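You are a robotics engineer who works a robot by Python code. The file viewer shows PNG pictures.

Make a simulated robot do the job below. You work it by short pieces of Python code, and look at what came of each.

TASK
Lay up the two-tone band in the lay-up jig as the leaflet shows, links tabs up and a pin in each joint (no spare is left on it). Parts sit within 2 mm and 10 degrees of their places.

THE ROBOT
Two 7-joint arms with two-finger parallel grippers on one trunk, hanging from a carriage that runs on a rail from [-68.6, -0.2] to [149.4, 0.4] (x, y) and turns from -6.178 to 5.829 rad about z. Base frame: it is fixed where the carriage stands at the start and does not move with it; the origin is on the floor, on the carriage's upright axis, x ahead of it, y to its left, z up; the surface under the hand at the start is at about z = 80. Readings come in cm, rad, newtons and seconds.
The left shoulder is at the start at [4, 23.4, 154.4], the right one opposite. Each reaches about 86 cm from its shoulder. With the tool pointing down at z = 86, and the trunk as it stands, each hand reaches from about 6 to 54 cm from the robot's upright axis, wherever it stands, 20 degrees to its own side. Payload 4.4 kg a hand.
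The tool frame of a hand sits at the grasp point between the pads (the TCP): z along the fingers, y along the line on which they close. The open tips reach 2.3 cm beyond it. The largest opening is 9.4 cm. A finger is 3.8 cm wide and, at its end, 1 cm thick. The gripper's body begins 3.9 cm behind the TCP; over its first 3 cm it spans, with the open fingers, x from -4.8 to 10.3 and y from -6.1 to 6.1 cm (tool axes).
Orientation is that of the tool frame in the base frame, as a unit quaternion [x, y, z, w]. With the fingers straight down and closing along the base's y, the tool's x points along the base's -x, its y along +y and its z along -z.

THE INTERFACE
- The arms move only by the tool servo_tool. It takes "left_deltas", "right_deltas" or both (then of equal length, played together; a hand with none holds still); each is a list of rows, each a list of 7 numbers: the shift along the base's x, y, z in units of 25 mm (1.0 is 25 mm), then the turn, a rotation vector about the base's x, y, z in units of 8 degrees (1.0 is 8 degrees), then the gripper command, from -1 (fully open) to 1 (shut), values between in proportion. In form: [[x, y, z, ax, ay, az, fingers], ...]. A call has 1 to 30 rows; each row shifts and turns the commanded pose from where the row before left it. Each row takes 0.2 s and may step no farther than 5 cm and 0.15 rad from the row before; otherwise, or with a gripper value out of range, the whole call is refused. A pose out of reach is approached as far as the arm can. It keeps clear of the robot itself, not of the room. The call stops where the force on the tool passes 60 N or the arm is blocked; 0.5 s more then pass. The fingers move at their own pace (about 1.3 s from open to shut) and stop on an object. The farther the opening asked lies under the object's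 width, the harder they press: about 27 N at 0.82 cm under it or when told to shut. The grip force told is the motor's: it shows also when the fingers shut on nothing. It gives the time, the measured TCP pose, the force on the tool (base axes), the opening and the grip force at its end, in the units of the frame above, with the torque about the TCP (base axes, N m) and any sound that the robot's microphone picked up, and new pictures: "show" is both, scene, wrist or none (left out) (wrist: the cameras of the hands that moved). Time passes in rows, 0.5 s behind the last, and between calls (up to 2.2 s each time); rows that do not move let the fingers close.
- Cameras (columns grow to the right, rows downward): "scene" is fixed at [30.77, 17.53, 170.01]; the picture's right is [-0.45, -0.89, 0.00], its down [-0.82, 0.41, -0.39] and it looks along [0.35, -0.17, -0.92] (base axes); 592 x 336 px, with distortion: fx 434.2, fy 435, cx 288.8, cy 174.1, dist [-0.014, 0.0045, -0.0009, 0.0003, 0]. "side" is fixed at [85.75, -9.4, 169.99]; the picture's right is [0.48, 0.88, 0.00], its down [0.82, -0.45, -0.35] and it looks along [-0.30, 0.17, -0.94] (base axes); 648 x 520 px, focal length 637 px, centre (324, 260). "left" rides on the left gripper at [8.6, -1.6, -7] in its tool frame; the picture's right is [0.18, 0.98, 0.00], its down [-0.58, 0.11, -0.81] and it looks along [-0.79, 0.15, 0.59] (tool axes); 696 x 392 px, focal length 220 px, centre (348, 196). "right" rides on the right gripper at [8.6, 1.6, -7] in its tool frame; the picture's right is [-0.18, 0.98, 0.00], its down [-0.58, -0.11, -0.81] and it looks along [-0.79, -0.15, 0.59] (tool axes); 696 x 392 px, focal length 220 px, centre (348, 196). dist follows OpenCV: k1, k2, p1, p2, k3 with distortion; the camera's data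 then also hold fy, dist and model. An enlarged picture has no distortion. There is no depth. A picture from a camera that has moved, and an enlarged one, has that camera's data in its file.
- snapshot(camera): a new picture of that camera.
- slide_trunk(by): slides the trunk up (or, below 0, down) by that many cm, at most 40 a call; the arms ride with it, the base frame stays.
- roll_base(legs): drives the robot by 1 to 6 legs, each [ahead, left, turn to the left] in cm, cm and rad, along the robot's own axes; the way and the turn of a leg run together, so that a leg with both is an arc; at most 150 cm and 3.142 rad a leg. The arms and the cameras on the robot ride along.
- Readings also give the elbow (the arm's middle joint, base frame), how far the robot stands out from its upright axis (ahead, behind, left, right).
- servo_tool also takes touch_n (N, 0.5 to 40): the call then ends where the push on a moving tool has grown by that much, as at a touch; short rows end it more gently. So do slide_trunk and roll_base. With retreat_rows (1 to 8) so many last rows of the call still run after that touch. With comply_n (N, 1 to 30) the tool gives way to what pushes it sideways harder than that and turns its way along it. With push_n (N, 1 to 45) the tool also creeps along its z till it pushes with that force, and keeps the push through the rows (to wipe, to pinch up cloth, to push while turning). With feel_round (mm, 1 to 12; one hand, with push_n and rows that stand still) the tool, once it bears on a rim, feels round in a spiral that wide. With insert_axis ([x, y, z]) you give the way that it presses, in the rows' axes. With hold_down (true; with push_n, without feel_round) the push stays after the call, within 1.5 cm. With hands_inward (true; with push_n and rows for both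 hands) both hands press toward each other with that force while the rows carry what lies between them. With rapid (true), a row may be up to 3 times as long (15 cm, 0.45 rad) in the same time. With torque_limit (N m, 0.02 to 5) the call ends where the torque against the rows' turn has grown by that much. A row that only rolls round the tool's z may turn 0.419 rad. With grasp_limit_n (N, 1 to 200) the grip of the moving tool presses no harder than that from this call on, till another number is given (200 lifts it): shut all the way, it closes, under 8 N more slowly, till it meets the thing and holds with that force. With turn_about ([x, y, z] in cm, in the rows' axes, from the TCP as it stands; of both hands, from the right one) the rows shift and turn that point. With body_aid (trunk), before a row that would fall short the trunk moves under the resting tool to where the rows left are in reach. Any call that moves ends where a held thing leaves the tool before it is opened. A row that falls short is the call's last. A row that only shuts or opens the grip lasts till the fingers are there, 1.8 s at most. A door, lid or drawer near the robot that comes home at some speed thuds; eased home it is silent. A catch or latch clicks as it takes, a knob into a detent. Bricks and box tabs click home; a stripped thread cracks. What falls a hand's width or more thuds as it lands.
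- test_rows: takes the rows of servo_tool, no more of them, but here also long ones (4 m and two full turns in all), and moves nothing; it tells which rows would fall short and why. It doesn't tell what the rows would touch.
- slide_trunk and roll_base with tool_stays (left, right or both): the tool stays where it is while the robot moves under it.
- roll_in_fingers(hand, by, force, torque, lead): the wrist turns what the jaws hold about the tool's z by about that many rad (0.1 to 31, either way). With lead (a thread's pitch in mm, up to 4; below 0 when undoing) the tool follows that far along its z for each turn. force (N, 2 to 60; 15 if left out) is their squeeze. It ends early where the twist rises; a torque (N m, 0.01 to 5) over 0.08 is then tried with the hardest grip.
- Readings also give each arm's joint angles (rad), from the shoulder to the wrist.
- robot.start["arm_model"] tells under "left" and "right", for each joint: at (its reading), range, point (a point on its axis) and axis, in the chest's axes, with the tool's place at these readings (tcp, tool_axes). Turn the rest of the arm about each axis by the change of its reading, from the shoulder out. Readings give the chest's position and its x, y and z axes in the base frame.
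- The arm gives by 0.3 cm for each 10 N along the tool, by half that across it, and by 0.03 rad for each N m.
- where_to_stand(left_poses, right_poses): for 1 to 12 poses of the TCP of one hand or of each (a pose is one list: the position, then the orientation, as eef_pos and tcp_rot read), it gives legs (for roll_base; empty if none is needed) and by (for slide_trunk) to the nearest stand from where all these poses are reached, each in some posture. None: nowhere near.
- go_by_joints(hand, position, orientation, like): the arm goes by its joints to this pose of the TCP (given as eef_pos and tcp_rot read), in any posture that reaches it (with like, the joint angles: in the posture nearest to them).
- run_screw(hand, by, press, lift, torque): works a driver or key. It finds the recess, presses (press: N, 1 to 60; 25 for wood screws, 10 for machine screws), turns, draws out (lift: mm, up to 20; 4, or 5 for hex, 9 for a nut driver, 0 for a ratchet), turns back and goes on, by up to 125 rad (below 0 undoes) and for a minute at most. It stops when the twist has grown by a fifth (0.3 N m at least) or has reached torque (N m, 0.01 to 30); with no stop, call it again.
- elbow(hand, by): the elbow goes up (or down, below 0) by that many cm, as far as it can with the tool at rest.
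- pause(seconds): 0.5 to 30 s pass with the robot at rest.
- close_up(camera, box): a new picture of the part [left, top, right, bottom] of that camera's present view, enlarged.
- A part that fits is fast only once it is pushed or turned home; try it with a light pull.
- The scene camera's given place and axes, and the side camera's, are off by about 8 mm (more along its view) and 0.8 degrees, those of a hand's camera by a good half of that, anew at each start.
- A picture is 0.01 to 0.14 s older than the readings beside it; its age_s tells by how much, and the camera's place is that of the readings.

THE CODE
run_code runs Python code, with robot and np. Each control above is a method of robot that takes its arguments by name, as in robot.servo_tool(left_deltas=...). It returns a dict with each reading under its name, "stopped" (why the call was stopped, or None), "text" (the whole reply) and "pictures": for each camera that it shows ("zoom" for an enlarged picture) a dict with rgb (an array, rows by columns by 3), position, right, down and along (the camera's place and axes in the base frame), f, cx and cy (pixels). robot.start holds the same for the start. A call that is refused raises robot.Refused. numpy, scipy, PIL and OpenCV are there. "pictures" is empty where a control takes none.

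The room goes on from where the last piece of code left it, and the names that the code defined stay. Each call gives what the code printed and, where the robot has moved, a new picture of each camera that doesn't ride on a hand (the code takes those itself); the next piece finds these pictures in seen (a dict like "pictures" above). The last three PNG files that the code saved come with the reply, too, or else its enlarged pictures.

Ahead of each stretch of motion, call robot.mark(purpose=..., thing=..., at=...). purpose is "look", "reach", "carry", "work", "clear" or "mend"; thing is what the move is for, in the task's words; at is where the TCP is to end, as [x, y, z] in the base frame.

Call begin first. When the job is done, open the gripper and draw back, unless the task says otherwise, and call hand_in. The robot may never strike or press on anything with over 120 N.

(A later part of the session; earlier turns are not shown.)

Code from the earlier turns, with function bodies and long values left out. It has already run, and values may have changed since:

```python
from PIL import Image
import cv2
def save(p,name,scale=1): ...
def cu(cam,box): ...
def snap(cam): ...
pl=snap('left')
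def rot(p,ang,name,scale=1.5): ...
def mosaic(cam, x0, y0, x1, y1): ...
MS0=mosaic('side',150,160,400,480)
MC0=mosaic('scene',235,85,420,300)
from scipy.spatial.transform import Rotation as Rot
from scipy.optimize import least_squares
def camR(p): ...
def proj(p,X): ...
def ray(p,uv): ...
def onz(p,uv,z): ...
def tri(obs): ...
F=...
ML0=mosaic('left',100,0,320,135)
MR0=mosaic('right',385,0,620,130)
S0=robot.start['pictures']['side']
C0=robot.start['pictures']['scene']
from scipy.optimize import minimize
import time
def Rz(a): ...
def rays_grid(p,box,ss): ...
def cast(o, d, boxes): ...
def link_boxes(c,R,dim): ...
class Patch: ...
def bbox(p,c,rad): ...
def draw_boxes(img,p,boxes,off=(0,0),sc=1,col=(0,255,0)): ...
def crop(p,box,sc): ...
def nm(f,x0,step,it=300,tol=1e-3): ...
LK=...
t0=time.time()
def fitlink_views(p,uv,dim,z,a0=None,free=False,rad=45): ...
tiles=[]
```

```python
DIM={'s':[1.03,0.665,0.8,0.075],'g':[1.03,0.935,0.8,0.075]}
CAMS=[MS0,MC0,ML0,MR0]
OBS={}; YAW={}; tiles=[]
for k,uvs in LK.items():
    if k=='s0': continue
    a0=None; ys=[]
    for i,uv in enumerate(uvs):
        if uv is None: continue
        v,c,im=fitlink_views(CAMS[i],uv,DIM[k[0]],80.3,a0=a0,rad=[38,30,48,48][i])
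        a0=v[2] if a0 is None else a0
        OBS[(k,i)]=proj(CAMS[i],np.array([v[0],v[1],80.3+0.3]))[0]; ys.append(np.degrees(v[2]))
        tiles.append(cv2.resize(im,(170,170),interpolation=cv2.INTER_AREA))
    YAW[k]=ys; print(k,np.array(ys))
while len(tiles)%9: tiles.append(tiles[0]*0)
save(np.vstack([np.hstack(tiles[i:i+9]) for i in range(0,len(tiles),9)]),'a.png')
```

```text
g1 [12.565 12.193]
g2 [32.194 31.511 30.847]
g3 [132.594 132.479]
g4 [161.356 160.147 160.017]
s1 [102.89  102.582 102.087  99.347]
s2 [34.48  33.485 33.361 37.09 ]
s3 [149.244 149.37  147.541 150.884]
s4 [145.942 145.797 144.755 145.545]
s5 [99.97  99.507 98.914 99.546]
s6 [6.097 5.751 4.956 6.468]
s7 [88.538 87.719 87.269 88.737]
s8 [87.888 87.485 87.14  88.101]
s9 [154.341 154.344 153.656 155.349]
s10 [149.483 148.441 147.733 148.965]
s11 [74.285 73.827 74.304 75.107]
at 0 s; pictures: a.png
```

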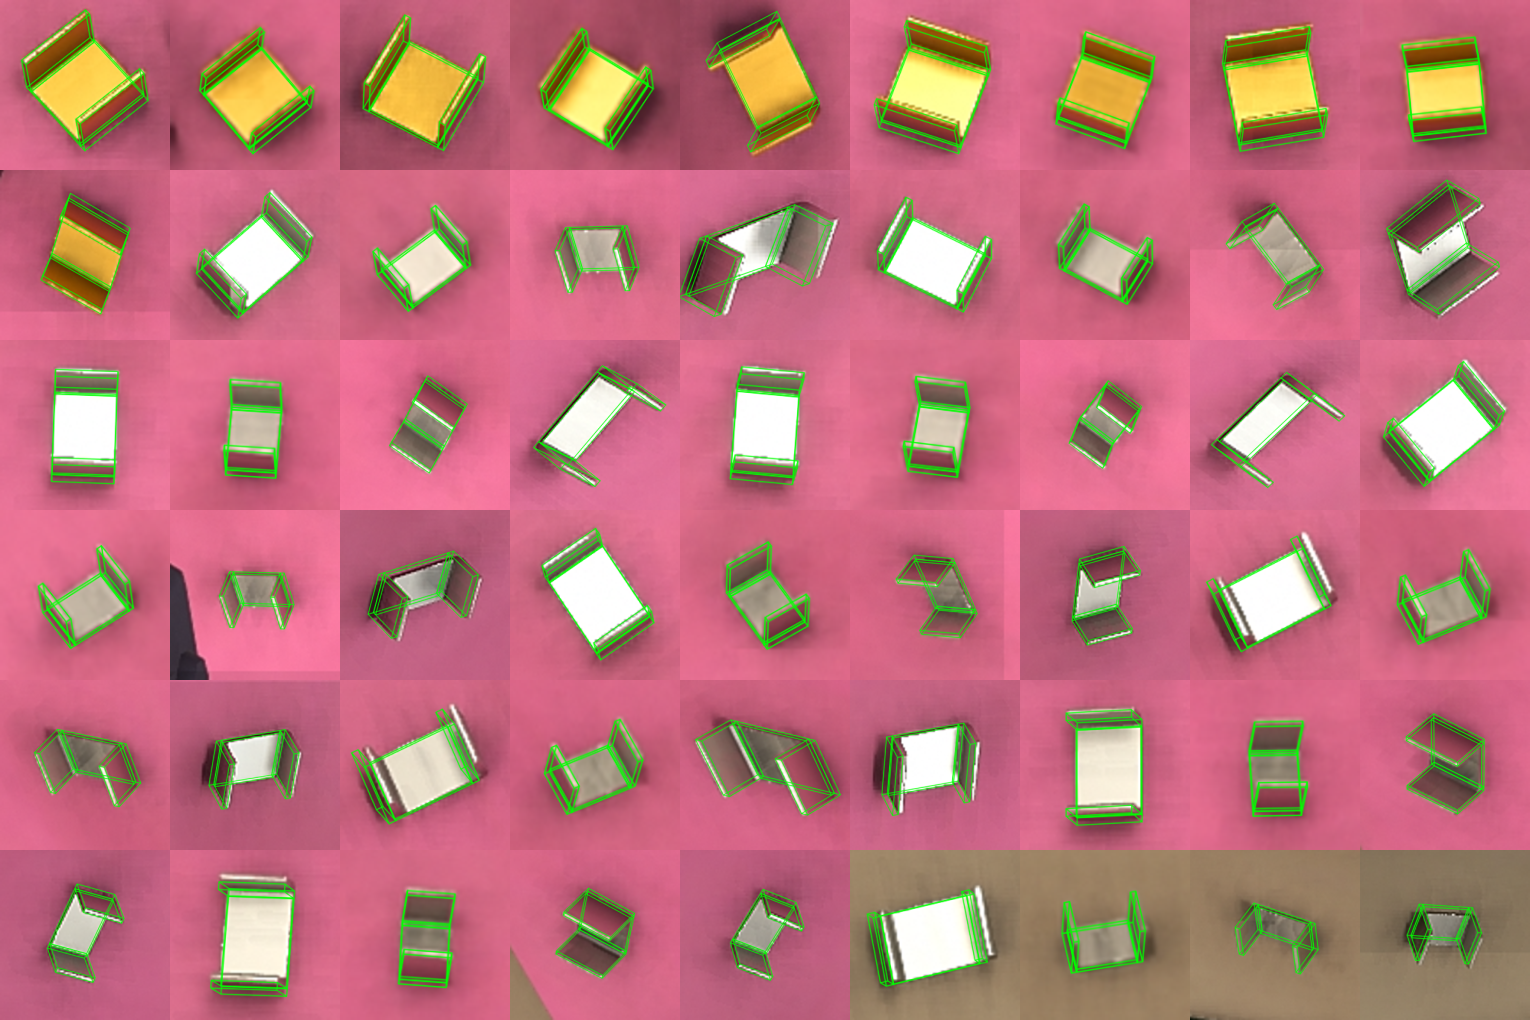

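```python
PN={'p1':(((706,793),(749,870)),((491,657),(462,605))),
'p2':(((862,112),(934,153)),((377,1179),(322,1141))),
'p3':(((811,156),(796,234)),((416,1141),(430,1074))),
'p4':(((489,96),(542,156)),((671,1202),(627,1149))),
'p5':(((218,227),(226,306)),((869,1095),(857,1029))),
'p6':(((309,673),(251,745)),((768,748),(803,701))),
'p7':(((397,745),(332,812)),((703,696),(743,654))),
'p8':(((88,387),(116,451)),((950,966),(922,906)))}
def pinfit(p,a,b,pad=10):
    a=np.array(a,float);b=np.array(b,float)
    x0,y0=(np.minimum(a,b)-pad-8).astype(int); x1,y1=(np.maximum(a,b)+pad+8).astype(int)
    im=p['rgb'][y0:y1,x0:x1].astype(float)
    ch=(im[...,0]-im[...,1])/(im[...,0]+im[...,1]+20)
    bg=np.median(ch); lo=np.percentile(ch,1)
    w=np.clip((bg-ch)/(bg-lo)*1.6-0.25,0,1)
    Y,X=np.mgrid[y0:y1,x0:x1]+0.5
    d=(b-a)/np.linalg.norm(b-a); n=np.array([-d[1],d[0]]); m=(a+b)/2
    w*= (np.abs((X-m[0])*n[0]+(Y-m[1])*n[1])<pad)
    c=np.array([(w*X).sum(),(w*Y).sum()])/w.sum()
    Q=np.stack([X-c[0],Y-c[1]],-1); C=np.einsum('ij,ijk,ijl->kl',w,Q,Q)/w.sum()
    ev,V=np.linalg.eigh(C); dd=V[:,1]*np.sign(V[:,1]@d); Lh=np.sqrt(3*ev[1])
    return c-dd*Lh,c+dd*Lh,w.sum()/(2*Lh)
for k,(s,c) in PN.items():
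    for i,(a,b) in enumerate([s,c]):
        if k!='p8': A,B,wd=pinfit(CAMS[i],a,b)
        else: A,B,wd=np.array(a,float),np.array(b,float),0
        OBS[(k+'a',i)]=A; OBS[(k+'b',i)]=B
        print(k,i,A,B,round(wd,1))
for k in ['js1','js2','rs1','rs2','mat','j1','j2','j3','j4']:
    for i in (0,1): OBS[(k,i)]=np.array(F[k][i],float)
OBS[('mat',2)]=np.array([288,631.]);OBS[('mat',3)]=np.array([81,663.])
OBS[('mat2',2)]=np.array([1213,773.]);OBS[('mat2',3)]=np.array([1119,488.])
OBS[('js2',2)]=np.array([968,251.]);OBS[('j3',2)]=np.array([898,263.]);OBS[('j4',2)]=np.array([1046,292.])
OBS[('leaf',0)]=np.array([353,871+860.]);OBS[('leaf',1)]=np.array([683,134.]);OBS[('leaf',2)]=np.array([132,506.])
def corr(p,e):
    # e: 3 shift (cm), 3 rot (rad), both in camera axes
    R=camR(p); q=dict(p); q['position']=np.array(p['position'])+e[:3]@R
    R2=Rot.from_rotvec(e[3:6]).as_matrix()@R; q['right'],q['down'],q['along']=R2
    return q
names=sorted({k for k,i in OBS})
X0={k:tri([(CAMS[i],OBS[(k,i)]) for i in range(4) if (k,i) in OBS])[0] for k in names}
def resid(x):
    E=x[:24].reshape(4,6); zm=x[24]; X=x[25:].reshape(-1,3); r=[]
    cs=[corr(CAMS[i],E[i]) for i in range(4)]
    for (k,i),uv in OBS.items(): r+=list((proj(cs[i],X[names.index(k)])[0]-uv)/1.0)
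    for i in range(4):
        s=[0.5,0.5,0.8,.008,.008,.008] if i<2 else [0.27,0.27,0.4,.0045,.0045,.0045]
        r+=list(E[i]/s)
    for j,k in enumerate(names):
        if k in LK and k!='s11': r.append((X[j,2]-zm-0.3)/0.02)
        elif k[0]=='p' and k[:2]!='p8': r.append((X[j,2]-zm-0.1)/0.03)
        elif k[:3]=='mat': r.append((X[j,2]-zm)/0.02)
    return np.array(r)
sol=least_squares(resid,np.r_[np.zeros(24),80.2,np.array([X0[k] for k in names]).ravel()],loss='soft_l1')
E=sol.x[:24].reshape(4,6); print(E,sol.x[24],np.sqrt(np.mean(sol.fun**2)))
XW={k:sol.x[25:].reshape(-1,3)[j] for j,k in enumerate(names)}
for k in names: print(k,XW[k])
```

```text
p1 0 [706.96  797.227] [750.384 871.811] 5.5
p1 1 [491.38  657.156] [462.239 607.71 ] 4.2
p2 0 [862.144 111.802] [934.867 154.111] 5.7
p2 1 [ 376.574 1178.64 ] [ 321.19  1140.426] 4.6
p3 0 [811.706 159.124] [794.968 235.091] 5.2
p3 1 [ 415.991 1141.153] [ 429.224 1076.002] 4.5
p4 0 [490.964  99.823] [542.312 156.94 ] 5.3
p4 1 [ 669.203 1200.783] [ 625.997 1148.859] 4.4
p5 0 [218.549 231.027] [226.395 308.446] 5.2
p5 1 [ 869.528 1095.128] [ 856.912 1031.389] 4.4
p6 0 [308.152 674.15 ] [248.841 745.362] 5.4
p6 1 [767.454 748.175] [802.505 701.052] 4.5
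p7 0 [395.981 746.598] [330.28  812.025] 5.7
p7 1 [702.445 695.969] [742.56 654.31] 4.4
p8 0 [ 88. 387.] [116. 451.] 0
p8 1 [950. 966.] [922. 906.] 0
[[ 0.086 -0.094 -0.144 -0.    -0.008 -0.   ]
 [ 0.001  0.     0.535  0.005  0.002  0.002]
 [ 0.036  0.13   0.566 -0.003 -0.009  0.003]
 [-0.142 -0.093 -0.554 -0.     0.012  0.001]] 79.63821260531329 0.604730247992927
g1 [49.9    3.338 79.938]
g2 [56.667  9.92  79.939]
g3 [56.712  0.342 79.936]
g4 [62.533  9.67  79.934]
j1 [49.803  8.385 80.751]
j2 [49.849  4.661 80.851]
j3 [61.7    4.705 80.937]
j4 [61.712  8.394 80.833]
js1 [50.517  6.513 81.055]
js2 [61.073  6.54  80.97 ]
leaf [ 73.289 -19.548  80.012]
mat [ 77.268 -17.339  79.643]
mat2 [77.179 13.049 79.642]
p1a [57.299 -2.453 79.728]
p1b [59.514 -2.388 79.725]
p2a [42.388  9.777 79.751]
p2b [44.389 10.883 79.742]
p3a [42.948  7.981 79.729]
p3b [44.706  6.569 79.731]
p4a [37.359  1.299 79.744]
p4b [39.521  1.755 79.742]
p5a [37.404 -6.609 79.732]
p5b [39.507 -7.353 79.724]
p6a [49.69  -9.739 79.75 ]
p6b [ 50.684 -11.812  79.745]
p7a [52.465 -8.629 79.75 ]
p7b [ 53.221 -10.771  79.744]
p8a [ 39.964 -11.386  79.932]
p8b [ 42.169 -11.472  80.415]
rs1 [43.345  3.1   80.257]
rs2 [ 43.368 -12.058  80.268]
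s1 [66.396  7.489 79.933]
s10 [ 74.256 -15.449  79.933]
s11 [ 79.592 -12.229  79.709]
s2 [64.898  2.099 79.939]
s3 [67.929  2.399 79.945]
s4 [70.759  6.709 79.947]
s5 [74.221  4.636 79.932]
s6 [72.789 -5.474 79.94 ]
s7 [70.288 -9.487 79.938]
s8 [ 63.622 -14.017  79.932]
s9 [ 70.584 -14.886  79.94 ]
at 0 s; pictures: none, as the robot has not moved
```

```python
def rectify(p,x0,x1,y0,y1,z,res=0.01):
    # view from above, +x to the right, +y up
    xs=np.arange(x0,x1,res)+res/2; ys=np.arange(y1,y0,-res)-res/2
    X,Y=np.meshgrid(xs,ys); uv=proj(p,np.c_[X.ravel(),Y.ravel(),np.full(X.size,z)])-0.5
    return cv2.remap(p['rgb'],uv[:,0].reshape(X.shape).astype(np.float32),uv[:,1].reshape(X.shape).astype(np.float32),cv2.INTER_CUBIC)
def gridlines(im,x0,x1,y0,y1,res,step=1):
    im=im.copy()
    for x in np.arange(np.ceil(x0/step)*step,x1,step):
        u=int((x-x0)/res); cv2.line(im,(u,0),(u,12),(255,255,0),1); cv2.putText(im,'%g'%x,(u+2,24),0,0.45,(255,255,0))
    for y in np.arange(np.ceil(y0/step)*step,y1,step):
        v=int((y1-y)/res); cv2.line(im,(0,v),(12,v),(255,255,0),1); cv2.putText(im,'%g'%y,(14,v+4),0,0.45,(255,255,0))
    return im
CC=[corr(CAMS[i],E[i]) for i in range(4)]
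def gam(im,g=0.6): return (255*(im/255.)**g).astype(np.uint8)
b=(49,63,4.3,8.8)
save(np.vstack([gridlines(gam(rectify(CC[i],*b,80.85)),*b,0.01) for i in (0,1,2)]),'a.png')
b=(34,82,-21,15)
save(gridlines(rectify(CC[0],*b,79.65,0.035),*b,0.035,2),'b.png')
```

```text
at 0 s; pictures: a.png, b.png
```

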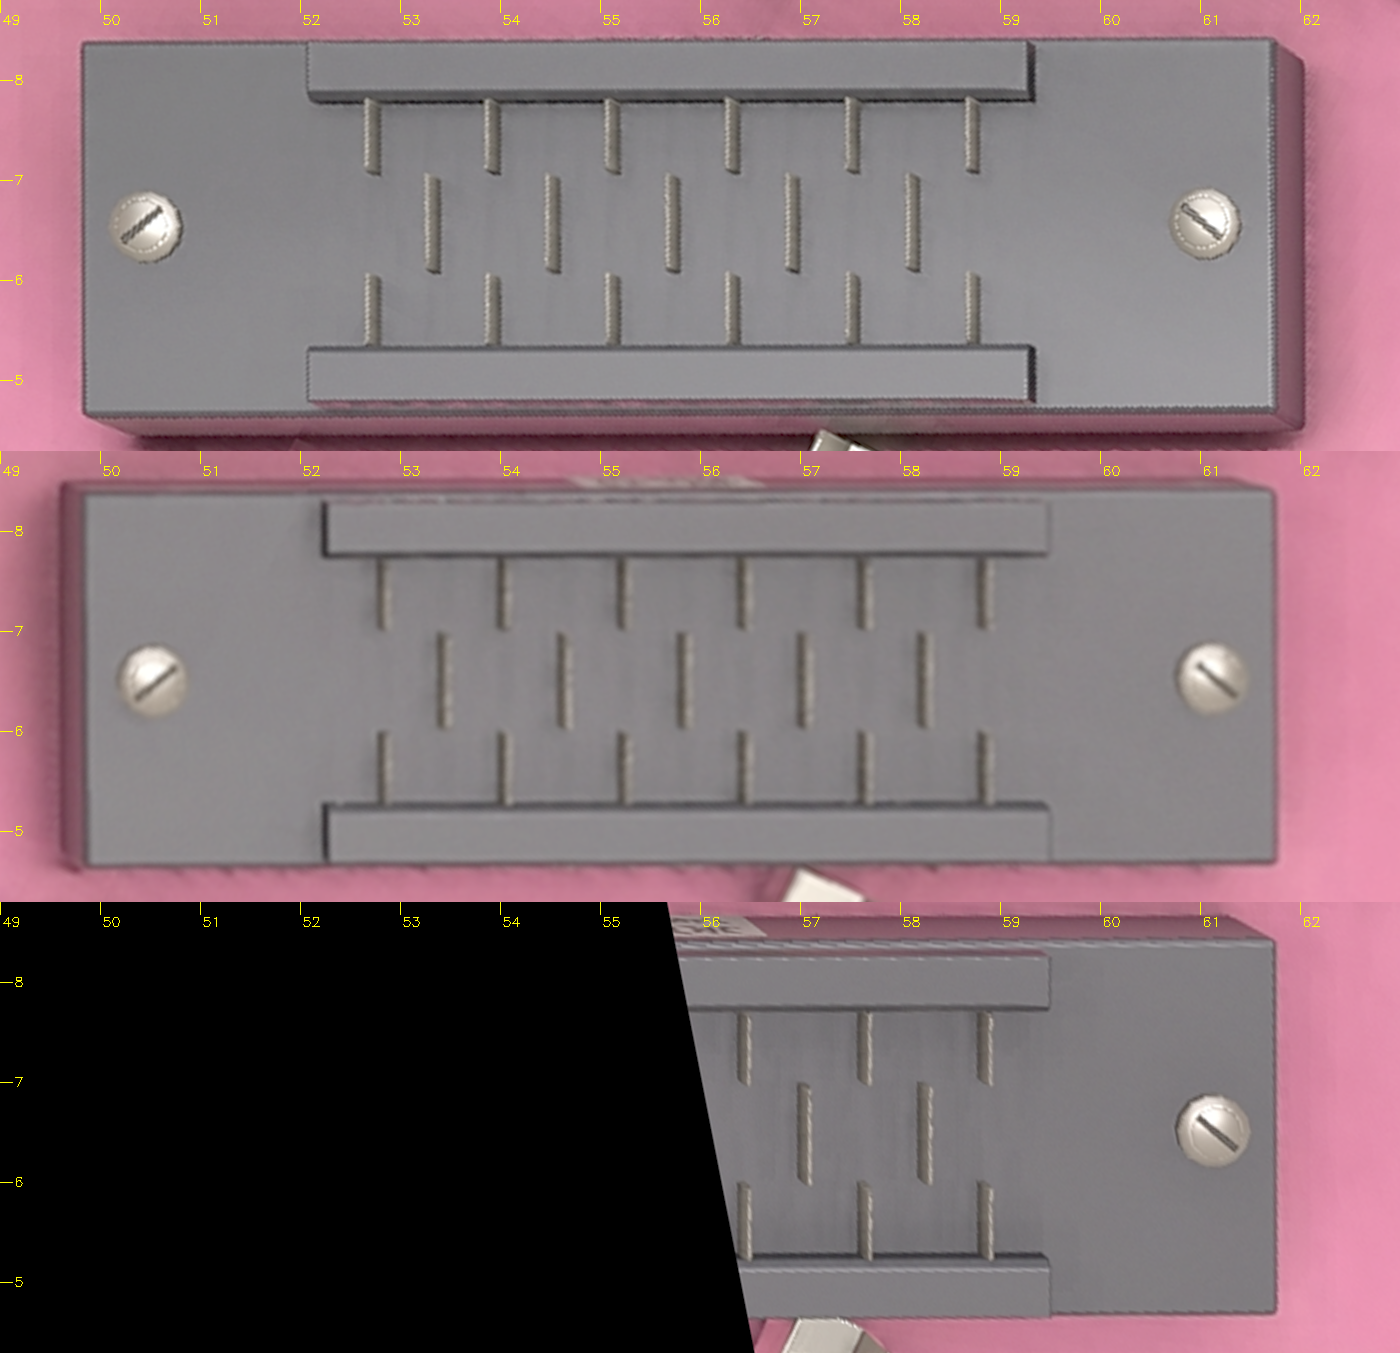

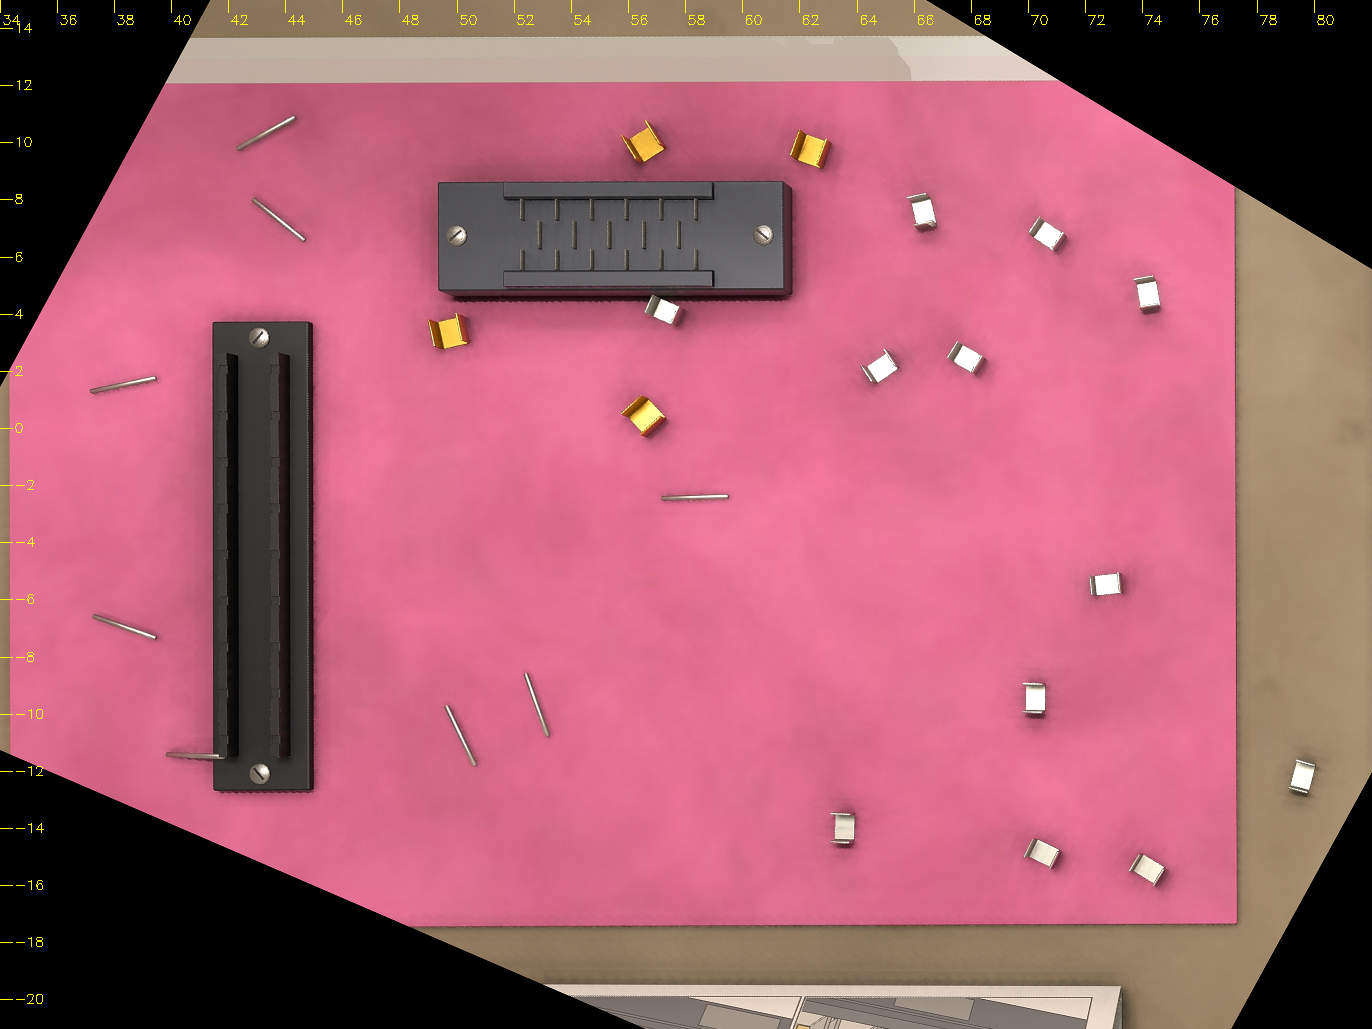

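```python
am=robot.start['arm_model']
import json
print(json.dumps(am,default=lambda a:np.array(a).tolist())[:4000])
def undist_scene(uv):
    K=np.array([[C0['f'],0,C0['cx']],[0,C0['fy'],C0['cy']],[0,0,1]])
    u=cv2.undistortPoints(np.array([[uv]],float),K,np.array(C0['dist']))[0,0]
    return (u[0]*C0['f']+C0['cx'],u[1]*C0['f']+C0['cy'])
Cc=corr(C0,E[1]); Sc=corr(S0,E[0])
# leaflet: top right corner (scene), its x is that of the bottom right corner
br=onz(Cc,undist_scene((449,264)),80.0); print(br)
d=ray(Cc,undist_scene((583,189))); print(Cc['position']+d*(br[0]-Cc['position'][0])/d[0])
d=ray(Sc,(20,508)); print(Sc['position']+d*(73.3-Sc['position'][0])/d[0])
```

```text
{"left": {"at": [0.59743, 0.38415, -0.69098, 1.49487, 0.65223, -1.74899, 0.6065], "range": [[-1.15192, 2.96706], [-0.40143, 2.56563], [-2.56563, 2.56563], [0.03491, 2.51327], [-2.86234, 2.86234], [-2.00713, 2.00713], [-3.00197, 3.00197]], "point": [[4.0, 16.14, 0.0], [4.0, 23.43, 0.0], [9.86, 27.65, -8.61], [25.94, 35.62, -27.97], [35.81, 31.09, -28.57], [53.71, 18.68, -24.65], [53.71, 18.68, -30.15]], "axis": [[0.0, -1.0, 0.0], [0.8268, 0.0, 0.5625], [-0.5215, -0.3747, 0.7666], [-0.3645, -0.7144, -0.5972], [-0.8088, 0.5608, -0.1771], [-0.5698, -0.8218, 0.0001], [0.0001, 0.0001, 1.0]], "slides": [false, false, false, false, false, false, false], "tcp": [53.71, 18.68, -40.85], "tool_axes": [[-1.0, -0.0002, 0.0001], [-0.0002, 1.0, -0.0001], [-0.0001, -0.0001, -1.0]]}, "right": {"at": [0.6442, 0.28117, -0.47246, 1.21841, 0.49515, -1.71304, 0.32358], "range": [[-1.15192, 2.96706], [-0.40143, 2.56563], [-2.56563, 2.56563], [0.03491, 2.51327], [-2.86234, 2.86234], [-2.00713, 2.00713], [-3.00197, 3.00197]], "point": [[4.0, -16.14, 0.0], [4.0, -23.44, 0.0], [10.48, -26.55, -8.63], [28.07, -32.46, -27.41], [38.69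, -30.47, -28.66], [59.46, -23.5, -25.51], [59.46, -23.51, -31.01]], "axis": [[0.0, -1.0, 0.0], [-0.7996, 0.0, -0.6005], [0.5769, -0.2775, -0.7682], [0.2156, -0.8554, 0.4709], [0.9385, 0.3147, 0.1419], [0.3178, -0.9482, 0.0005], [0.0003, -0.0005, -1.0]], "slides": [false, false, false, false, false, false, false], "tcp": [59.47, -23.51, -41.71], "tool_axes": [[-1.0, 0.0002, -0.0003], [0.0002, 1.0, -0.0005], [0.0003, -0.0005, -1.0]]}}
[ 31.599 -19.667  80.   ]
[ 31.599 -27.346 114.67 ]
[ 73.3   -34.258 106.238]
at 0 s; pictures: none, as the robot has not moved
```

```python
print('wall base',onz(Cc,undist_scene((560,262)),79.5),onz(Cc,undist_scene((540,240)),79.5), onz(Sc,(75,515),79.5))
print('blue leaflet corner',onz(Cc,undist_scene((506,314)),80),onz(Sc,(36,151),80))
def fk(side,q):
    m=am[side]; T=np.eye(4); pts=[]
    for i in range(7):
        a=np.array(m['axis'][i]); a=a/np.linalg.norm(a); p=np.array(m['point'][i])
        pts.append(T[:3,:3]@p+T[:3,3])
        R=Rot.from_rotvec(a*(q[i]-m['at'][i])).as_matrix(); M=np.eye(4); M[:3,:3]=R; M[:3,3]=p-R@p
        T=T@M
    return T[:3,:3]@np.array(m['tcp'])+T[:3,3], T[:3,:3]@np.array(m['tool_axes']).T, np.array(pts)
def toolR(deg):
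    a=np.radians(deg); x=np.array([np.cos(a),np.sin(a),0]); z=np.array([0,0,-1.]); return np.c_[x,np.cross(z,x),z]
def swivel(pts):
    s,e,w=pts[1],pts[3],pts[5]; n=(w-s)/np.linalg.norm(w-s); d=np.array([0,0,-1.]); d=d-n*(d@n); d/=np.linalg.norm(d); v=e-s; v=v-n*(v@n)
    return np.degrees(np.arctan2(np.cross(d,v)@n,d@v))
for s in('left','right'): print(s,swivel(fk(s,am[s]['at'])[2]))
def ik(side,P,R,q0,w=0.3):
    lo,hi=np.array(am[side]['range']).T; qn=np.array(am[side]['at'])
    def f(q):
        p,r,_=fk(side,q); return np.r_[(p-P)*3,Rot.from_matrix(r@R.T).as_rotvec()*100,w*(q-qn)[:6]]
    s=least_squares(f,np.clip(q0,lo+.05,hi-.05),bounds=(lo+.04,hi-.04)); return s.x,np.linalg.norm(s.fun[:6])
def evalstance(side,xr,th,zc,T):
    Rb=Rz(np.radians(th)); o=np.array([xr,0,zc])
    for nme,(x,y,yaw) in T.items():
        P=Rb.T@(np.array([x,y,82.5])-o); R=Rb.T@toolR(yaw); best=None
        for q7 in(-2,0,2):
            q0=np.array(am[side]['at']); q0[6]=q7
            q,e=ik(side,P,R,q0)
            c=e+0.1*np.linalg.norm((q-am[side]['at'])[:6])
            if best is None or c<best[0]: best=(c,q,e)
        _,q,e=best; pts=fk(side,q)[2]
        print(nme,'err %.2f'%e,np.round(q,2),'elbow',np.round(Rb@pts[3]+o,0))
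T={'jig90':(56,5,90),'jig270':(56,8,270),'s5':(75.4,4.8,189.5),'s10':(73.6,-16.4,58.6),'s9':(70,-16,64),'g2':(56,11,301),'g1':(50,2,102),'p2':(43,10,209),'p5':(37.6,-6.7,340),'p8':(39.5,-11.4,358),'p4':(37.6,1.3,12)}
for st in [('right',8,55,138),('right',12,35,138)]:
    print(st); evalstance(*st,T)
```

```text
wall base [ 21.554 -40.798  79.5  ] [ 27.143 -40.052  79.5  ] [ 72.389 -38.649  79.5  ]
blue leaflet corner [ 18.322 -24.14   80.   ] [ 18.342 -24.293  80.   ]
left 41.7633617228795
right -31.219361980777478
('right', 8, 55, 138)
jig90 err 0.00 [-0.2   0.6  -0.22  1.75  0.53 -1.41  2.82] elbow [ 45. -25. 107.]
jig270 err 0.00 [-0.11  0.59 -0.29  1.71  0.52 -1.42 -0.29] elbow [ 46. -22. 106.]
s5 err 0.00 [ 0.17  0.61 -0.06  1.15  0.63 -1.36  0.6 ] elbow [ 52. -16. 108.]
s10 err 0.00 [-0.26  0.56  0.5   1.31  0.62 -1.38  2.5 ] elbow [ 44. -27. 107.]
s9 err 0.00 [-0.33  0.48  0.53  1.44  0.58 -1.41  2.45] elbow [ 40. -27. 106.]
g2 err 0.00 [-0.03  0.56 -0.35  1.66  0.51 -1.44 -0.81] elbow [ 46. -19. 106.]
g1 err 0.00 [-0.32  0.67 -0.32  1.9   0.49 -1.35  2.78] elbow [ 44. -29. 109.]
p2 err 0.00 [-0.1   0.59 -0.64  1.89  0.4  -1.44  1.17] elbow [ 45. -22. 106.]
p5 err 0.00 [-0.35  0.96 -0.89  2.11  0.24 -1.13 -0.75] elbow [ 50. -32. 115.]
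p8 err 0.00 [-0.38  1.1  -0.96  2.1   0.21 -0.98 -0.97] elbow [ 53. -33. 119.]
p4 err 0.00 [-0.25  0.76 -0.79  2.06  0.31 -1.32 -1.46] elbow [ 46. -28. 110.]
('right', 12, 35, 138)
jig90 err 0.00 [ 0.13  0.43 -0.59  1.63  0.42 -1.5   2.75] elbow [ 42. -24. 104.]
jig270 err 0.00 [ 0.18  0.37 -0.62  1.57  0.41 -1.51 -0.38] elbow [ 43. -22. 103.]
s5 err 0.00 [ 0.49  0.34 -0.4   0.98  0.48 -1.37  0.57] elbow [ 51. -15. 108.]
s10 err 0.00 [ 0.09  0.59 -0.08  1.3   0.61 -1.39  2.64] elbow [ 45. -30. 107.]
s9 err 0.00 [-0.01  0.58 -0.07  1.43  0.59 -1.41  2.61] elbow [ 43. -32. 107.]
g2 err 0.00 [ 0.24  0.32 -0.65  1.51  0.39 -1.52 -0.91] elbow [ 43. -19. 103.]
g1 err 0.00 [ 0.01  0.5  -0.66  1.8   0.39 -1.49  2.66] elbow [ 40. -29. 104.]
p2 err 0.00 [ 0.1   0.35 -0.87  1.75  0.3  -1.55  0.98] elbow [ 39. -22. 102.]
p5 err 0.00 [-0.21  0.71 -0.88  2.06  0.25 -1.37 -1.18] elbow [ 38. -38. 108.]
p8 err 0.00 [-0.29  0.83 -0.81  2.08  0.29 -1.26 -1.53] elbow [ 39. -41. 111.]
p4 err 0.00 [-0.07  0.53 -0.93  1.97  0.25 -1.49 -1.75] elbow [ 38. -31. 104.]
at 0 s; pictures: none, as the robot has not moved
```

```python
for st in [('right',2,80,138),('left',38,15,138),('left',18,15,138)]:
    print(st); evalstance(*st,T)
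def pose(x,y,z,yaw): return [x,y,z]+list(Rot.from_matrix(toolR(yaw)).as_quat())
print(robot.where_to_stand(left_poses=[pose(x,y,82.5,a) for x,y,a in T.values()])['text'])
print(robot.where_to_stand(right_poses=[pose(x,y,82.5,a) for x,y,a in T.values()])['text'])
```

```text
('right', 2, 80, 138)
jig90 err 0.00 [-0.55  0.27  0.6   1.75  0.51 -1.42  2.45] elbow [ 35. -18. 106.]
jig270 err 0.00 [-0.51  0.32  0.53  1.73  0.51 -1.43 -0.62] elbow [ 36. -17. 106.]
s5 err 0.00 [-0.28  0.63  0.66  1.07  0.7  -1.31  0.39] elbow [ 48. -10. 109.]
s10 err 0.00 [-0.58  0.51  1.03  1.03  0.8  -1.25  2.29] elbow [ 43. -19. 111.]
s9 err 0.00 [-0.61  0.4   1.06  1.21  0.75 -1.3   2.25] elbow [ 40. -21. 110.]
g2 err 0.00 [-0.46  0.37  0.46  1.71  0.52 -1.43 -1.09] elbow [ 38. -15. 106.]
g1 err 0.00 [-0.68  0.17  0.56  1.89  0.48 -1.37  2.29] elbow [ 30. -22. 108.]
p2 err 0.00 [-0.65  0.41  0.14  1.97  0.42 -1.34  0.93] elbow [ 38. -21. 109.]
p5 err 0.00 [-0.43  1.22 -1.18  2.06 -0.1  -0.81  0.11] elbow [ 58. -11. 123.]
p8 err 0.00 [-0.47  1.26 -1.27  2.01 -0.28 -0.73 -0.02] elbow [ 59. -12. 125.]
p4 err 0.00 [-0.38  1.17 -1.    2.08  0.19 -0.9  -0.72] elbow [ 58. -11. 121.]
('left', 38, 15, 138)
jig90 err 0.00 [ 0.14  0.3  -1.32  1.82  0.21 -1.57 -0.51] elbow [ 40.  33. 102.]
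jig270 err 0.00 [ 0.13  0.36 -1.27  1.87  0.23 -1.55  2.59] elbow [ 38.  35. 102.]
s5 err 0.00 [ 0.4   0.04 -1.09  1.34  0.37 -1.5   0.93] elbow [ 51.  26. 104.]
s10 err 6.12 [ 0.59 -0.36 -1.57  0.91  0.6  -1.3  -0.98] elbow [ 58.  13. 110.]
s9 err 1.00 [ 0.52 -0.36 -1.57  0.95  0.54 -1.34 -0.85] elbow [ 56.  12. 109.]
g2 err 0.00 [-0.    0.38 -1.08  1.9   0.17 -1.56  2.96] elbow [ 34.  35. 102.]
g1 err 0.00 [ 0.09  0.29 -1.44  1.86  0.13 -1.58 -0.17] elbow [ 37.  32. 101.]
p2 err 0.00 [-0.04  0.55 -1.42  2.04  0.04 -1.49  1.68] elbow [ 30.  40. 104.]
p5 err 0.00 [-0.01  0.15 -1.73  1.75 -0.03 -1.61 -2.02] elbow [ 34.  26. 101.]
p8 err 0.00 [ 0.01  0.01 -1.74  1.62  0.01 -1.61 -1.7 ] elbow [ 36.  21. 101.]
p4 err 0.00 [-0.04  0.36 -1.64  1.93 -0.07 -1.57 -1.56] elbow [ 31.  33. 102.]
('left', 18, 15, 138)
jig90 err 0.00 [ 0.41  0.03 -1.09  1.32  0.37 -1.49 -0.81] elbow [ 32.  26. 104.]
jig270 err 0.00 [ 0.4   0.09 -1.05  1.36  0.39 -1.5   2.29] elbow [ 31.  28. 104.]
s5 err 9.98 [ 0.92 -0.36 -1.55  0.23  1.14 -1.01  0.61] elbow [ 46.  15. 118.]
s10 err 35.84 [ 0.84 -0.36 -1.57  0.68  0.9  -1.09 -1.21] elbow [ 44.  15. 115.]
s9 err 28.93 [ 0.81 -0.36 -1.57  0.71  0.86 -1.12 -1.08] elbow [ 44.  14. 115.]
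g2 err 0.00 [ 0.39  0.14 -1.02  1.4   0.4  -1.5   2.79] elbow [ 30.  30. 104.]
g1 err 0.00 [ 0.33  0.06 -1.18  1.46  0.33 -1.53 -0.47] elbow [ 29.  27. 103.]
p2 err 0.00 [ 0.2   0.32 -1.16  1.75  0.31 -1.54  1.4 ] elbow [ 22.  35. 103.]
p5 err 0.00 [ 0.21  0.01 -1.43  1.56  0.21 -1.58 -2.32] elbow [ 24.  23. 101.]
p8 err 0.00 [ 0.23 -0.13 -1.44  1.39  0.21 -1.55 -2.  ] elbow [ 26.  18. 102.]
p4 err 0.00 [ 0.18  0.2  -1.35  1.73  0.22 -1.58 -1.85] elbow [ 22.  30. 101.]
legs: [[37.26, 0.09, 0.0]]
by: -30.0
legs: [[29.76, 0.07, 0.0]]
by: -30.0
at 0 s; pictures: scene, side
```

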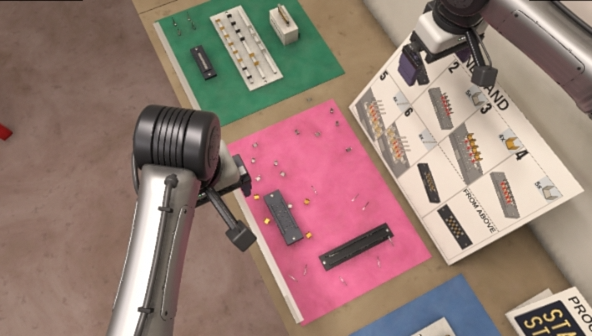

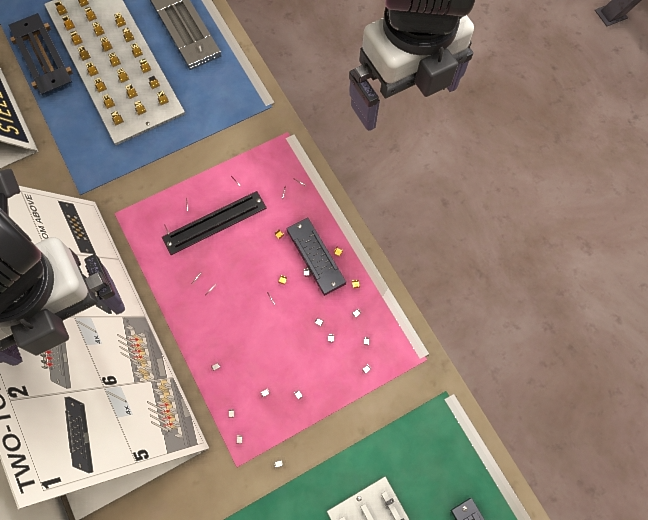

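```python
for uv in [(775,180),(728,235),(925,203),(610,260),(738,290),(945,155)]:
    print(uv,onz(pl,np.array(uv)/1.5,0))
print(onz(Sc,(612,15),0))
print(onz(pl,np.array((812,352))/1.5,75))
T2={'jig90':(56,4.5,90),'jig270':(56,8.6,270),'s5':(75.4,4.8,189.5),'s9':(70,-16,64),'s11':(78.4,-11.9,344),'s11b':(80.7,-12.5,164),'s8':(64.8,-14,177.6),'g2':(56,11,301),'g1':(50,2,102),'p2':(43,10,209),'p5':(37.6,-6.7,340),'p8':(39.5,-11.4,358),'p4':(37.6,1.3,12)}
for st in [('right',6,80,141),('right',-6,80,141)]:
    print(st); evalstance(*st,T2)
r=robot.test_rows(right_deltas=[[0,1,0,0,0,0,-1]]); print(r['text']); print(r.keys())
```

```text
(775, 180) [107.513 136.794   0.   ]
(728, 235) [139.139 138.699  -0.   ]
(925, 203) [105.49  212.487   0.   ]
(610, 260) [167.308  88.252   0.   ]
(738, 290) [178.566 175.575   0.   ]
(945, 155) [ 85.464 193.514   0.   ]
[  0.748 148.385   0.   ]
[119.561 121.726  75.   ]
('right', 6, 80, 141)
jig90 err 0.00 [-0.61  0.27  0.47  1.74  0.49 -1.3   2.55] elbow [ 38. -20. 110.]
jig270 err 0.00 [-0.55  0.34  0.38  1.72  0.49 -1.31 -0.48] elbow [ 40. -18. 110.]
s5 err 0.00 [-0.33  0.56  0.61  1.14  0.68 -1.25  0.46] elbow [ 50. -11. 111.]
s9 err 0.00 [-0.64  0.33  0.99  1.25  0.75 -1.22  2.28] elbow [ 41. -22. 112.]
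s11 err 0.00 [-0.5   0.58  0.87  0.92  0.82 -1.16 -2.63] elbow [ 50. -16. 114.]
s11b err 0.00 [-0.46  0.66  0.82  0.76  0.9  -1.11  0.45] elbow [ 52. -15. 115.]
s8 err 0.00 [-0.68  0.21  0.94  1.45  0.69 -1.24  0.4 ] elbow [ 36. -23. 112.]
g2 err 0.00 [-0.51  0.39  0.31  1.7   0.5  -1.32 -0.96] elbow [ 42. -17. 110.]
g1 err 0.00 [-0.74  0.22  0.38  1.86  0.44 -1.23  2.45] elbow [ 35. -24. 112.]
p2 err 0.00 [-0.56  0.75 -0.34  1.92  0.42 -1.12  1.43] elbow [ 52. -17. 115.]
p5 err 0.00 [-0.46  1.07 -1.14  1.99 -0.1  -0.87  0.04] elbow [ 59. -13. 122.]
p8 err 0.00 [-0.49  1.12 -1.23  1.94 -0.25 -0.79 -0.11] elbow [ 60. -14. 124.]
p4 err 0.00 [-0.41  1.   -0.96  2.01  0.14 -0.96 -0.78] elbow [ 58. -13. 120.]
('right', -6, 80, 141)
jig90 err 0.00 [-0.44  0.41  0.63  1.42  0.6  -1.31  2.31] elbow [ 32. -15. 110.]
jig270 err 0.00 [-0.38  0.46  0.53  1.4   0.6  -1.31 -0.75] elbow [ 34. -13. 109.]
s5 err 3.84 [ 0.2   0.89  0.1   0.18  1.09 -0.96  0.03] elbow [ 48.   2. 119.]
s9 err 0.00 [-0.46  0.74  0.76  0.55  1.04 -1.04  2.05] elbow [ 43. -14. 117.]
s11 err 12.80 [-0.17  0.96  0.11  0.18  1.54 -0.92 -2.93] elbow [ 48.  -6. 120.]
s11b err 18.25 [-0.17  0.96  0.29  0.18  1.37 -0.93  0.2 ] elbow [ 48.  -6. 120.]
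s8 err 0.00 [-0.54  0.52  0.92  0.98  0.82 -1.17  0.26] elbow [ 36. -18. 113.]
g2 err 0.00 [-0.34  0.49  0.47  1.38  0.6  -1.31 -1.24] elbow [ 35. -11. 110.]
g1 err 0.00 [-0.56  0.29  0.63  1.61  0.55 -1.31  2.15] elbow [ 27. -19. 110.]
p2 err 0.00 [-0.54  0.37  0.32  1.73  0.49 -1.31  0.65] elbow [ 29. -18. 110.]
p5 err 0.00 [-0.47  1.27 -1.09  1.85 -0.01 -0.55  0.04] elbow [ 51. -11. 128.]
p8 err 0.00 [-0.52  1.29 -1.14  1.79 -0.24 -0.47 -0.04] elbow [ 52. -12. 129.]
p4 err 0.00 [-0.41  1.22 -0.92  1.87  0.34 -0.66 -0.87] elbow [ 51. -10. 126.]
every row is in reach
dict_keys(['stopped', 'text', 'every row is in reach', 'pictures'])
at 0 s; pictures: scene, side
```

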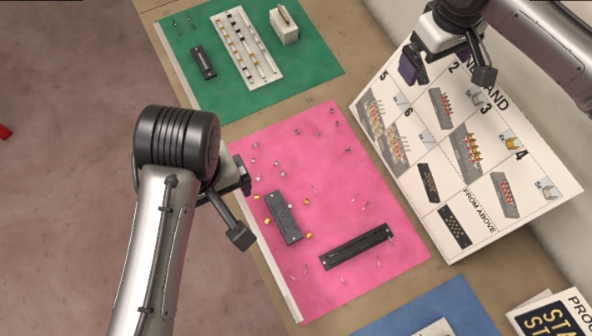

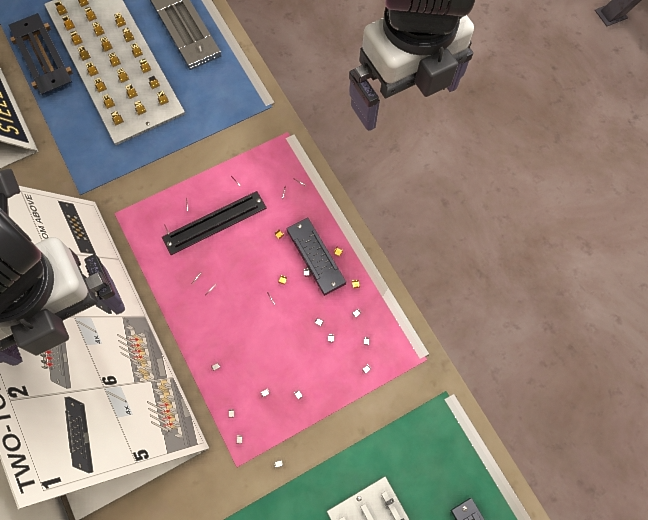

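```python
def brief(r):
    R=Rot.from_quat(r['right_tcp_rot']).as_matrix()
    print('t',r['t'],'stop',r['stopped'],'P',np.array(r['right_eef_pos']),'yaw %.2f'%(np.degrees(np.arctan2(R[1,0],R[0,0]))%360),'tilt',np.degrees(R[:2,2]).round(2),'w',r['right_width'],'gf',r['right_grasp_force'],'F',np.array(r['right_ft_force']),'elb',np.array(r['right_elbow']).round(0),'q',np.array(r['right_joint angles']).round(2),'zc',r['chest position'][2])
robot.mark(purpose='reach',thing='steel link',at=[68.5,3.4,82.5])
r=robot.roll_base(legs=[[4,0,0],[0,0,0.44]]); print(r['text']); brief(r)
```

```text
t: 2.4
left_eef_pos: [44.54, 40.0, 113.56]
left_tcp_rot: [-0.221, 0.975, 0.0, 0.0]
left_ft_force: [-0.2, -0.5, 0.4]
left_ft_torque: [-0.03, 0.0, 0.02]
left_width: 9.4
left_grasp_force: 0.0
left_joint angles: [0.597, 0.384, -0.691, 1.496, 0.653, -1.749, 0.607]
left_elbow: [12.33, 43.14, 126.43]
right_eef_pos: [67.75, 4.28, 112.77]
right_tcp_rot: [-0.219, 0.976, 0.0, 0.0]
right_ft_force: [-0.2, -1.0, -0.5]
right_ft_torque: [0.0, 0.01, -0.01]
right_width: 9.41
right_grasp_force: 0.0
right_joint angles: [0.644, 0.281, -0.473, 1.218, 0.496, -1.714, 0.323]
right_elbow: [43.4, -17.15, 127.22]
trunk travel left (down, up): [-68.1, 8.9]
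robot x, y, heading: [3.99, -0.1, 0.439]
stands out: [64.3, 9.4, 43.9, 40.1]
chest position: [4.05, 0.02, 154.41]
chest axes: [[0.9037, 0.4281, 0.0], [-0.4281, 0.9037, 0.0001], [0.0, -0.0001, 1.0]]
t 2.4 stop None P [ 67.75   4.28 112.77] yaw 205.29 tilt [0. 0.] w 9.41 gf 0.0 F [-0.2 -1.  -0.5] elb [ 43. -17. 127.] q [ 0.64  0.28 -0.47  1.22  0.5  -1.71  0.32] zc 154.41
at 2 s; pictures: scene, side
```

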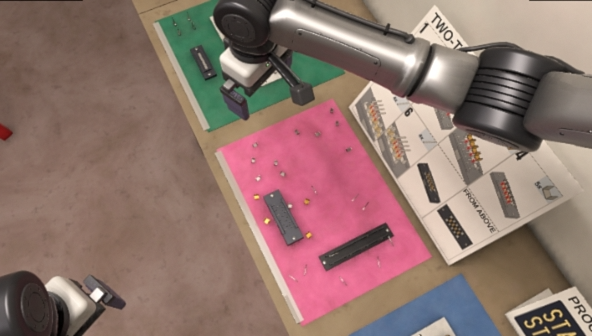

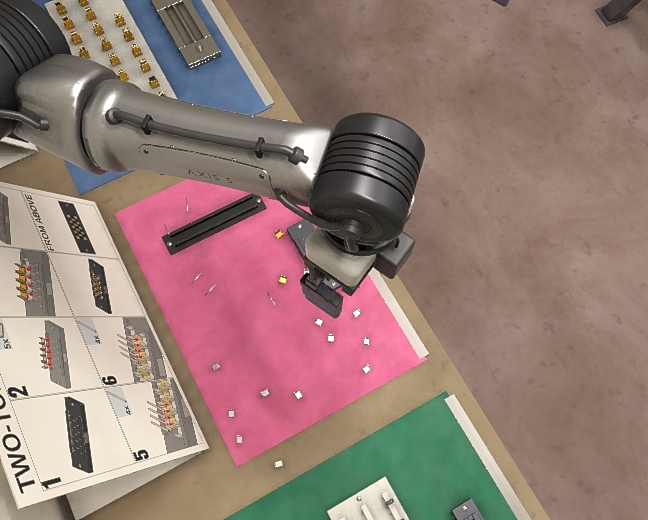

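```python
LOG=[]
def fkworld(r):
    p,R,pts=fk('right',r['right_joint angles']); A=np.array(r['chest axes']).T
    return A@p+np.array(r['chest position']),A@R
for i in range(2):
    s=robot.snapshot(camera='right'); print(s['text']); p=s['pictures']['right']; print({k:v for k,v in p.items() if k!='rgb'})
Rt=Rot.from_quat(r['right_tcp_rot']).as_matrix()
print((p['position']-r['right_eef_pos'])@Rt, camR(p)@Rt, r['right_tcp_rot'], r['right_joint angles'], fkworld(r)[0])
save(p,'a.png',1.5)
```

```text
taken
{'position': array([ 59.34,   1.91, 119.46]), 'right': array([-0.254,  0.967, -0.002]), 'down': array([0.572, 0.151, 0.806]), 'along': array([ 0.78 ,  0.204, -0.591]), 'f': 219.5, 'cx': 348.0, 'cy': 196.0, 'age_s': 0.041}
taken
{'position': array([ 59.34,   1.91, 119.46]), 'right': array([-0.254,  0.967, -0.002]), 'down': array([0.572, 0.151, 0.806]), 'along': array([ 0.78 ,  0.204, -0.591]), 'f': 219.5, 'cx': 348.0, 'cy': 196.0, 'age_s': 0.041}
[ 8.616  1.45  -6.69 ] [[-0.184  0.983  0.002]
 [-0.582 -0.107 -0.806]
 [-0.792 -0.149  0.591]] [-0.219, 0.976, 0.0, 0.0] [0.644, 0.281, -0.473, 1.218, 0.496, -1.714, 0.323] [ 67.815   4.241 112.666]
at 2 s; pictures: a.png
```

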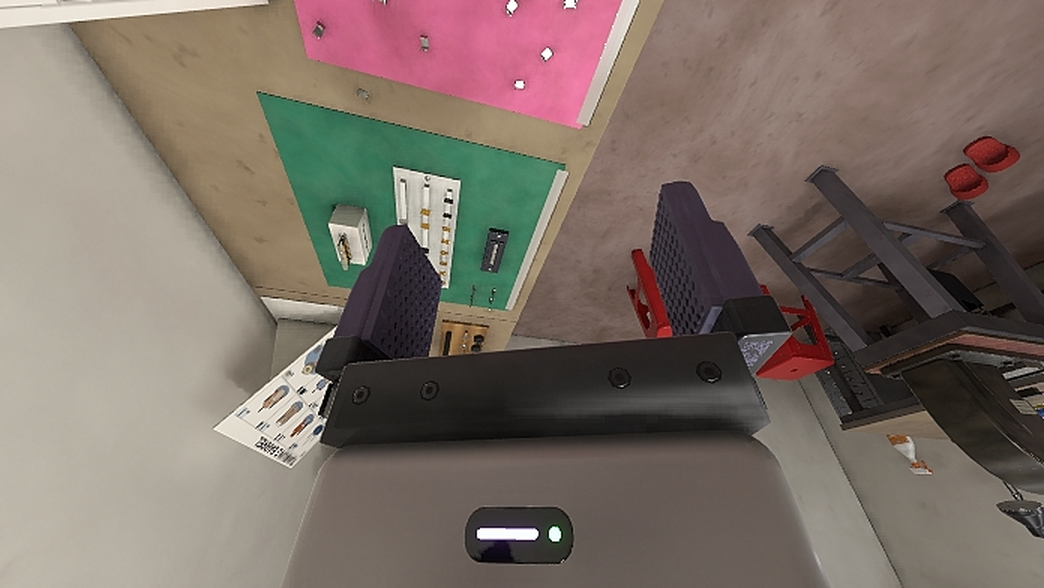

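```python
MR1=mosaic('right',190,0,430,130); LOG.append(('m1',MR1,r))
robot.mark(purpose='reach',thing='steel link',at=[68.5,3.4,82.5])
r=robot.roll_base(legs=[[0,0,0.80]],tool_stays='right'); brief(r); print(r['robot x, y, heading'])
if r['stopped'] is None:
    r=robot.slide_trunk(by=-14); brief(r); print(r['left_eef_pos'])
p=snap('right'); save(p,'a.png',1.5)
```

```text
t 9.4 stop None P [ 67.75   4.32 112.66] yaw 205.29 tilt [0. 0.] w 9.41 gf 0.1 F [-0.3 -0.2  0.3] elb [ 48. -21. 128.] q [-0.47  0.68  0.57  1.81  0.81 -1.66  0.54] zc 154.41
[3.99, -0.21, 1.248]
t 11.7 stop None P [67.79  4.37 98.76] yaw 205.41 tilt [0. 0.] w 9.41 gf 0.1 F [0.4 0.4 0.9] elb [ 48. -21. 114.] q [-0.47  0.68  0.57  1.8   0.81 -1.65  0.54] zc 140.64
[3.5, 56.81, 99.58]
at 12 s; pictures: scene, side, a.png
```

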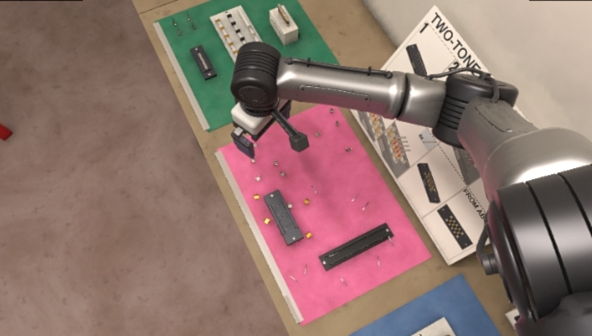

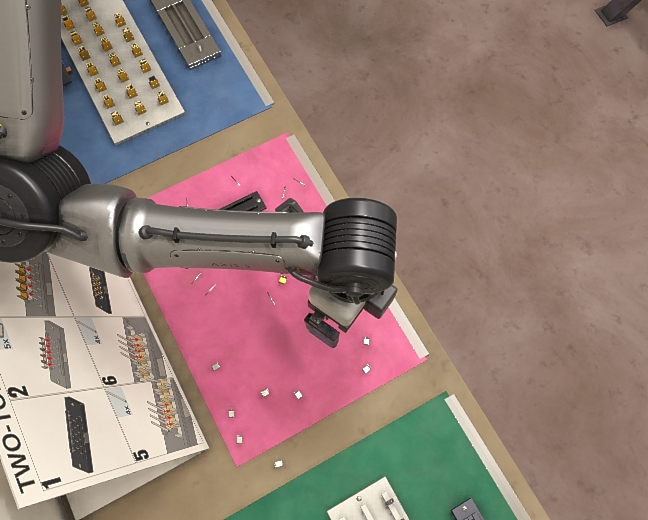

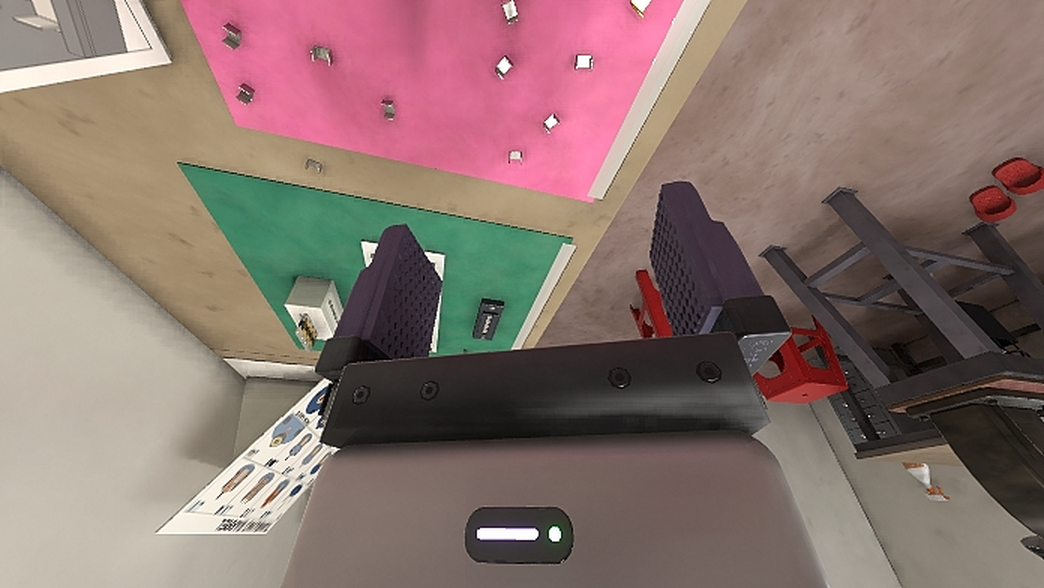

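```python
MR2=mosaic('right',130,0,450,145); LOG.append(('m2',MR2,r))
FO_A=mosaic('right',225,135,330,245); FO_B=mosaic('right',410,110,515,230)
def eq(p,g=0.55): return gam(p['rgb'],g)
save(eq(FO_A),'a.png',1.6); save(eq(FO_B),'b.png',1.6); save(MR2,'c.png',0.8)
```

```text
at 12 s; pictures: a.png, b.png, c.png
```

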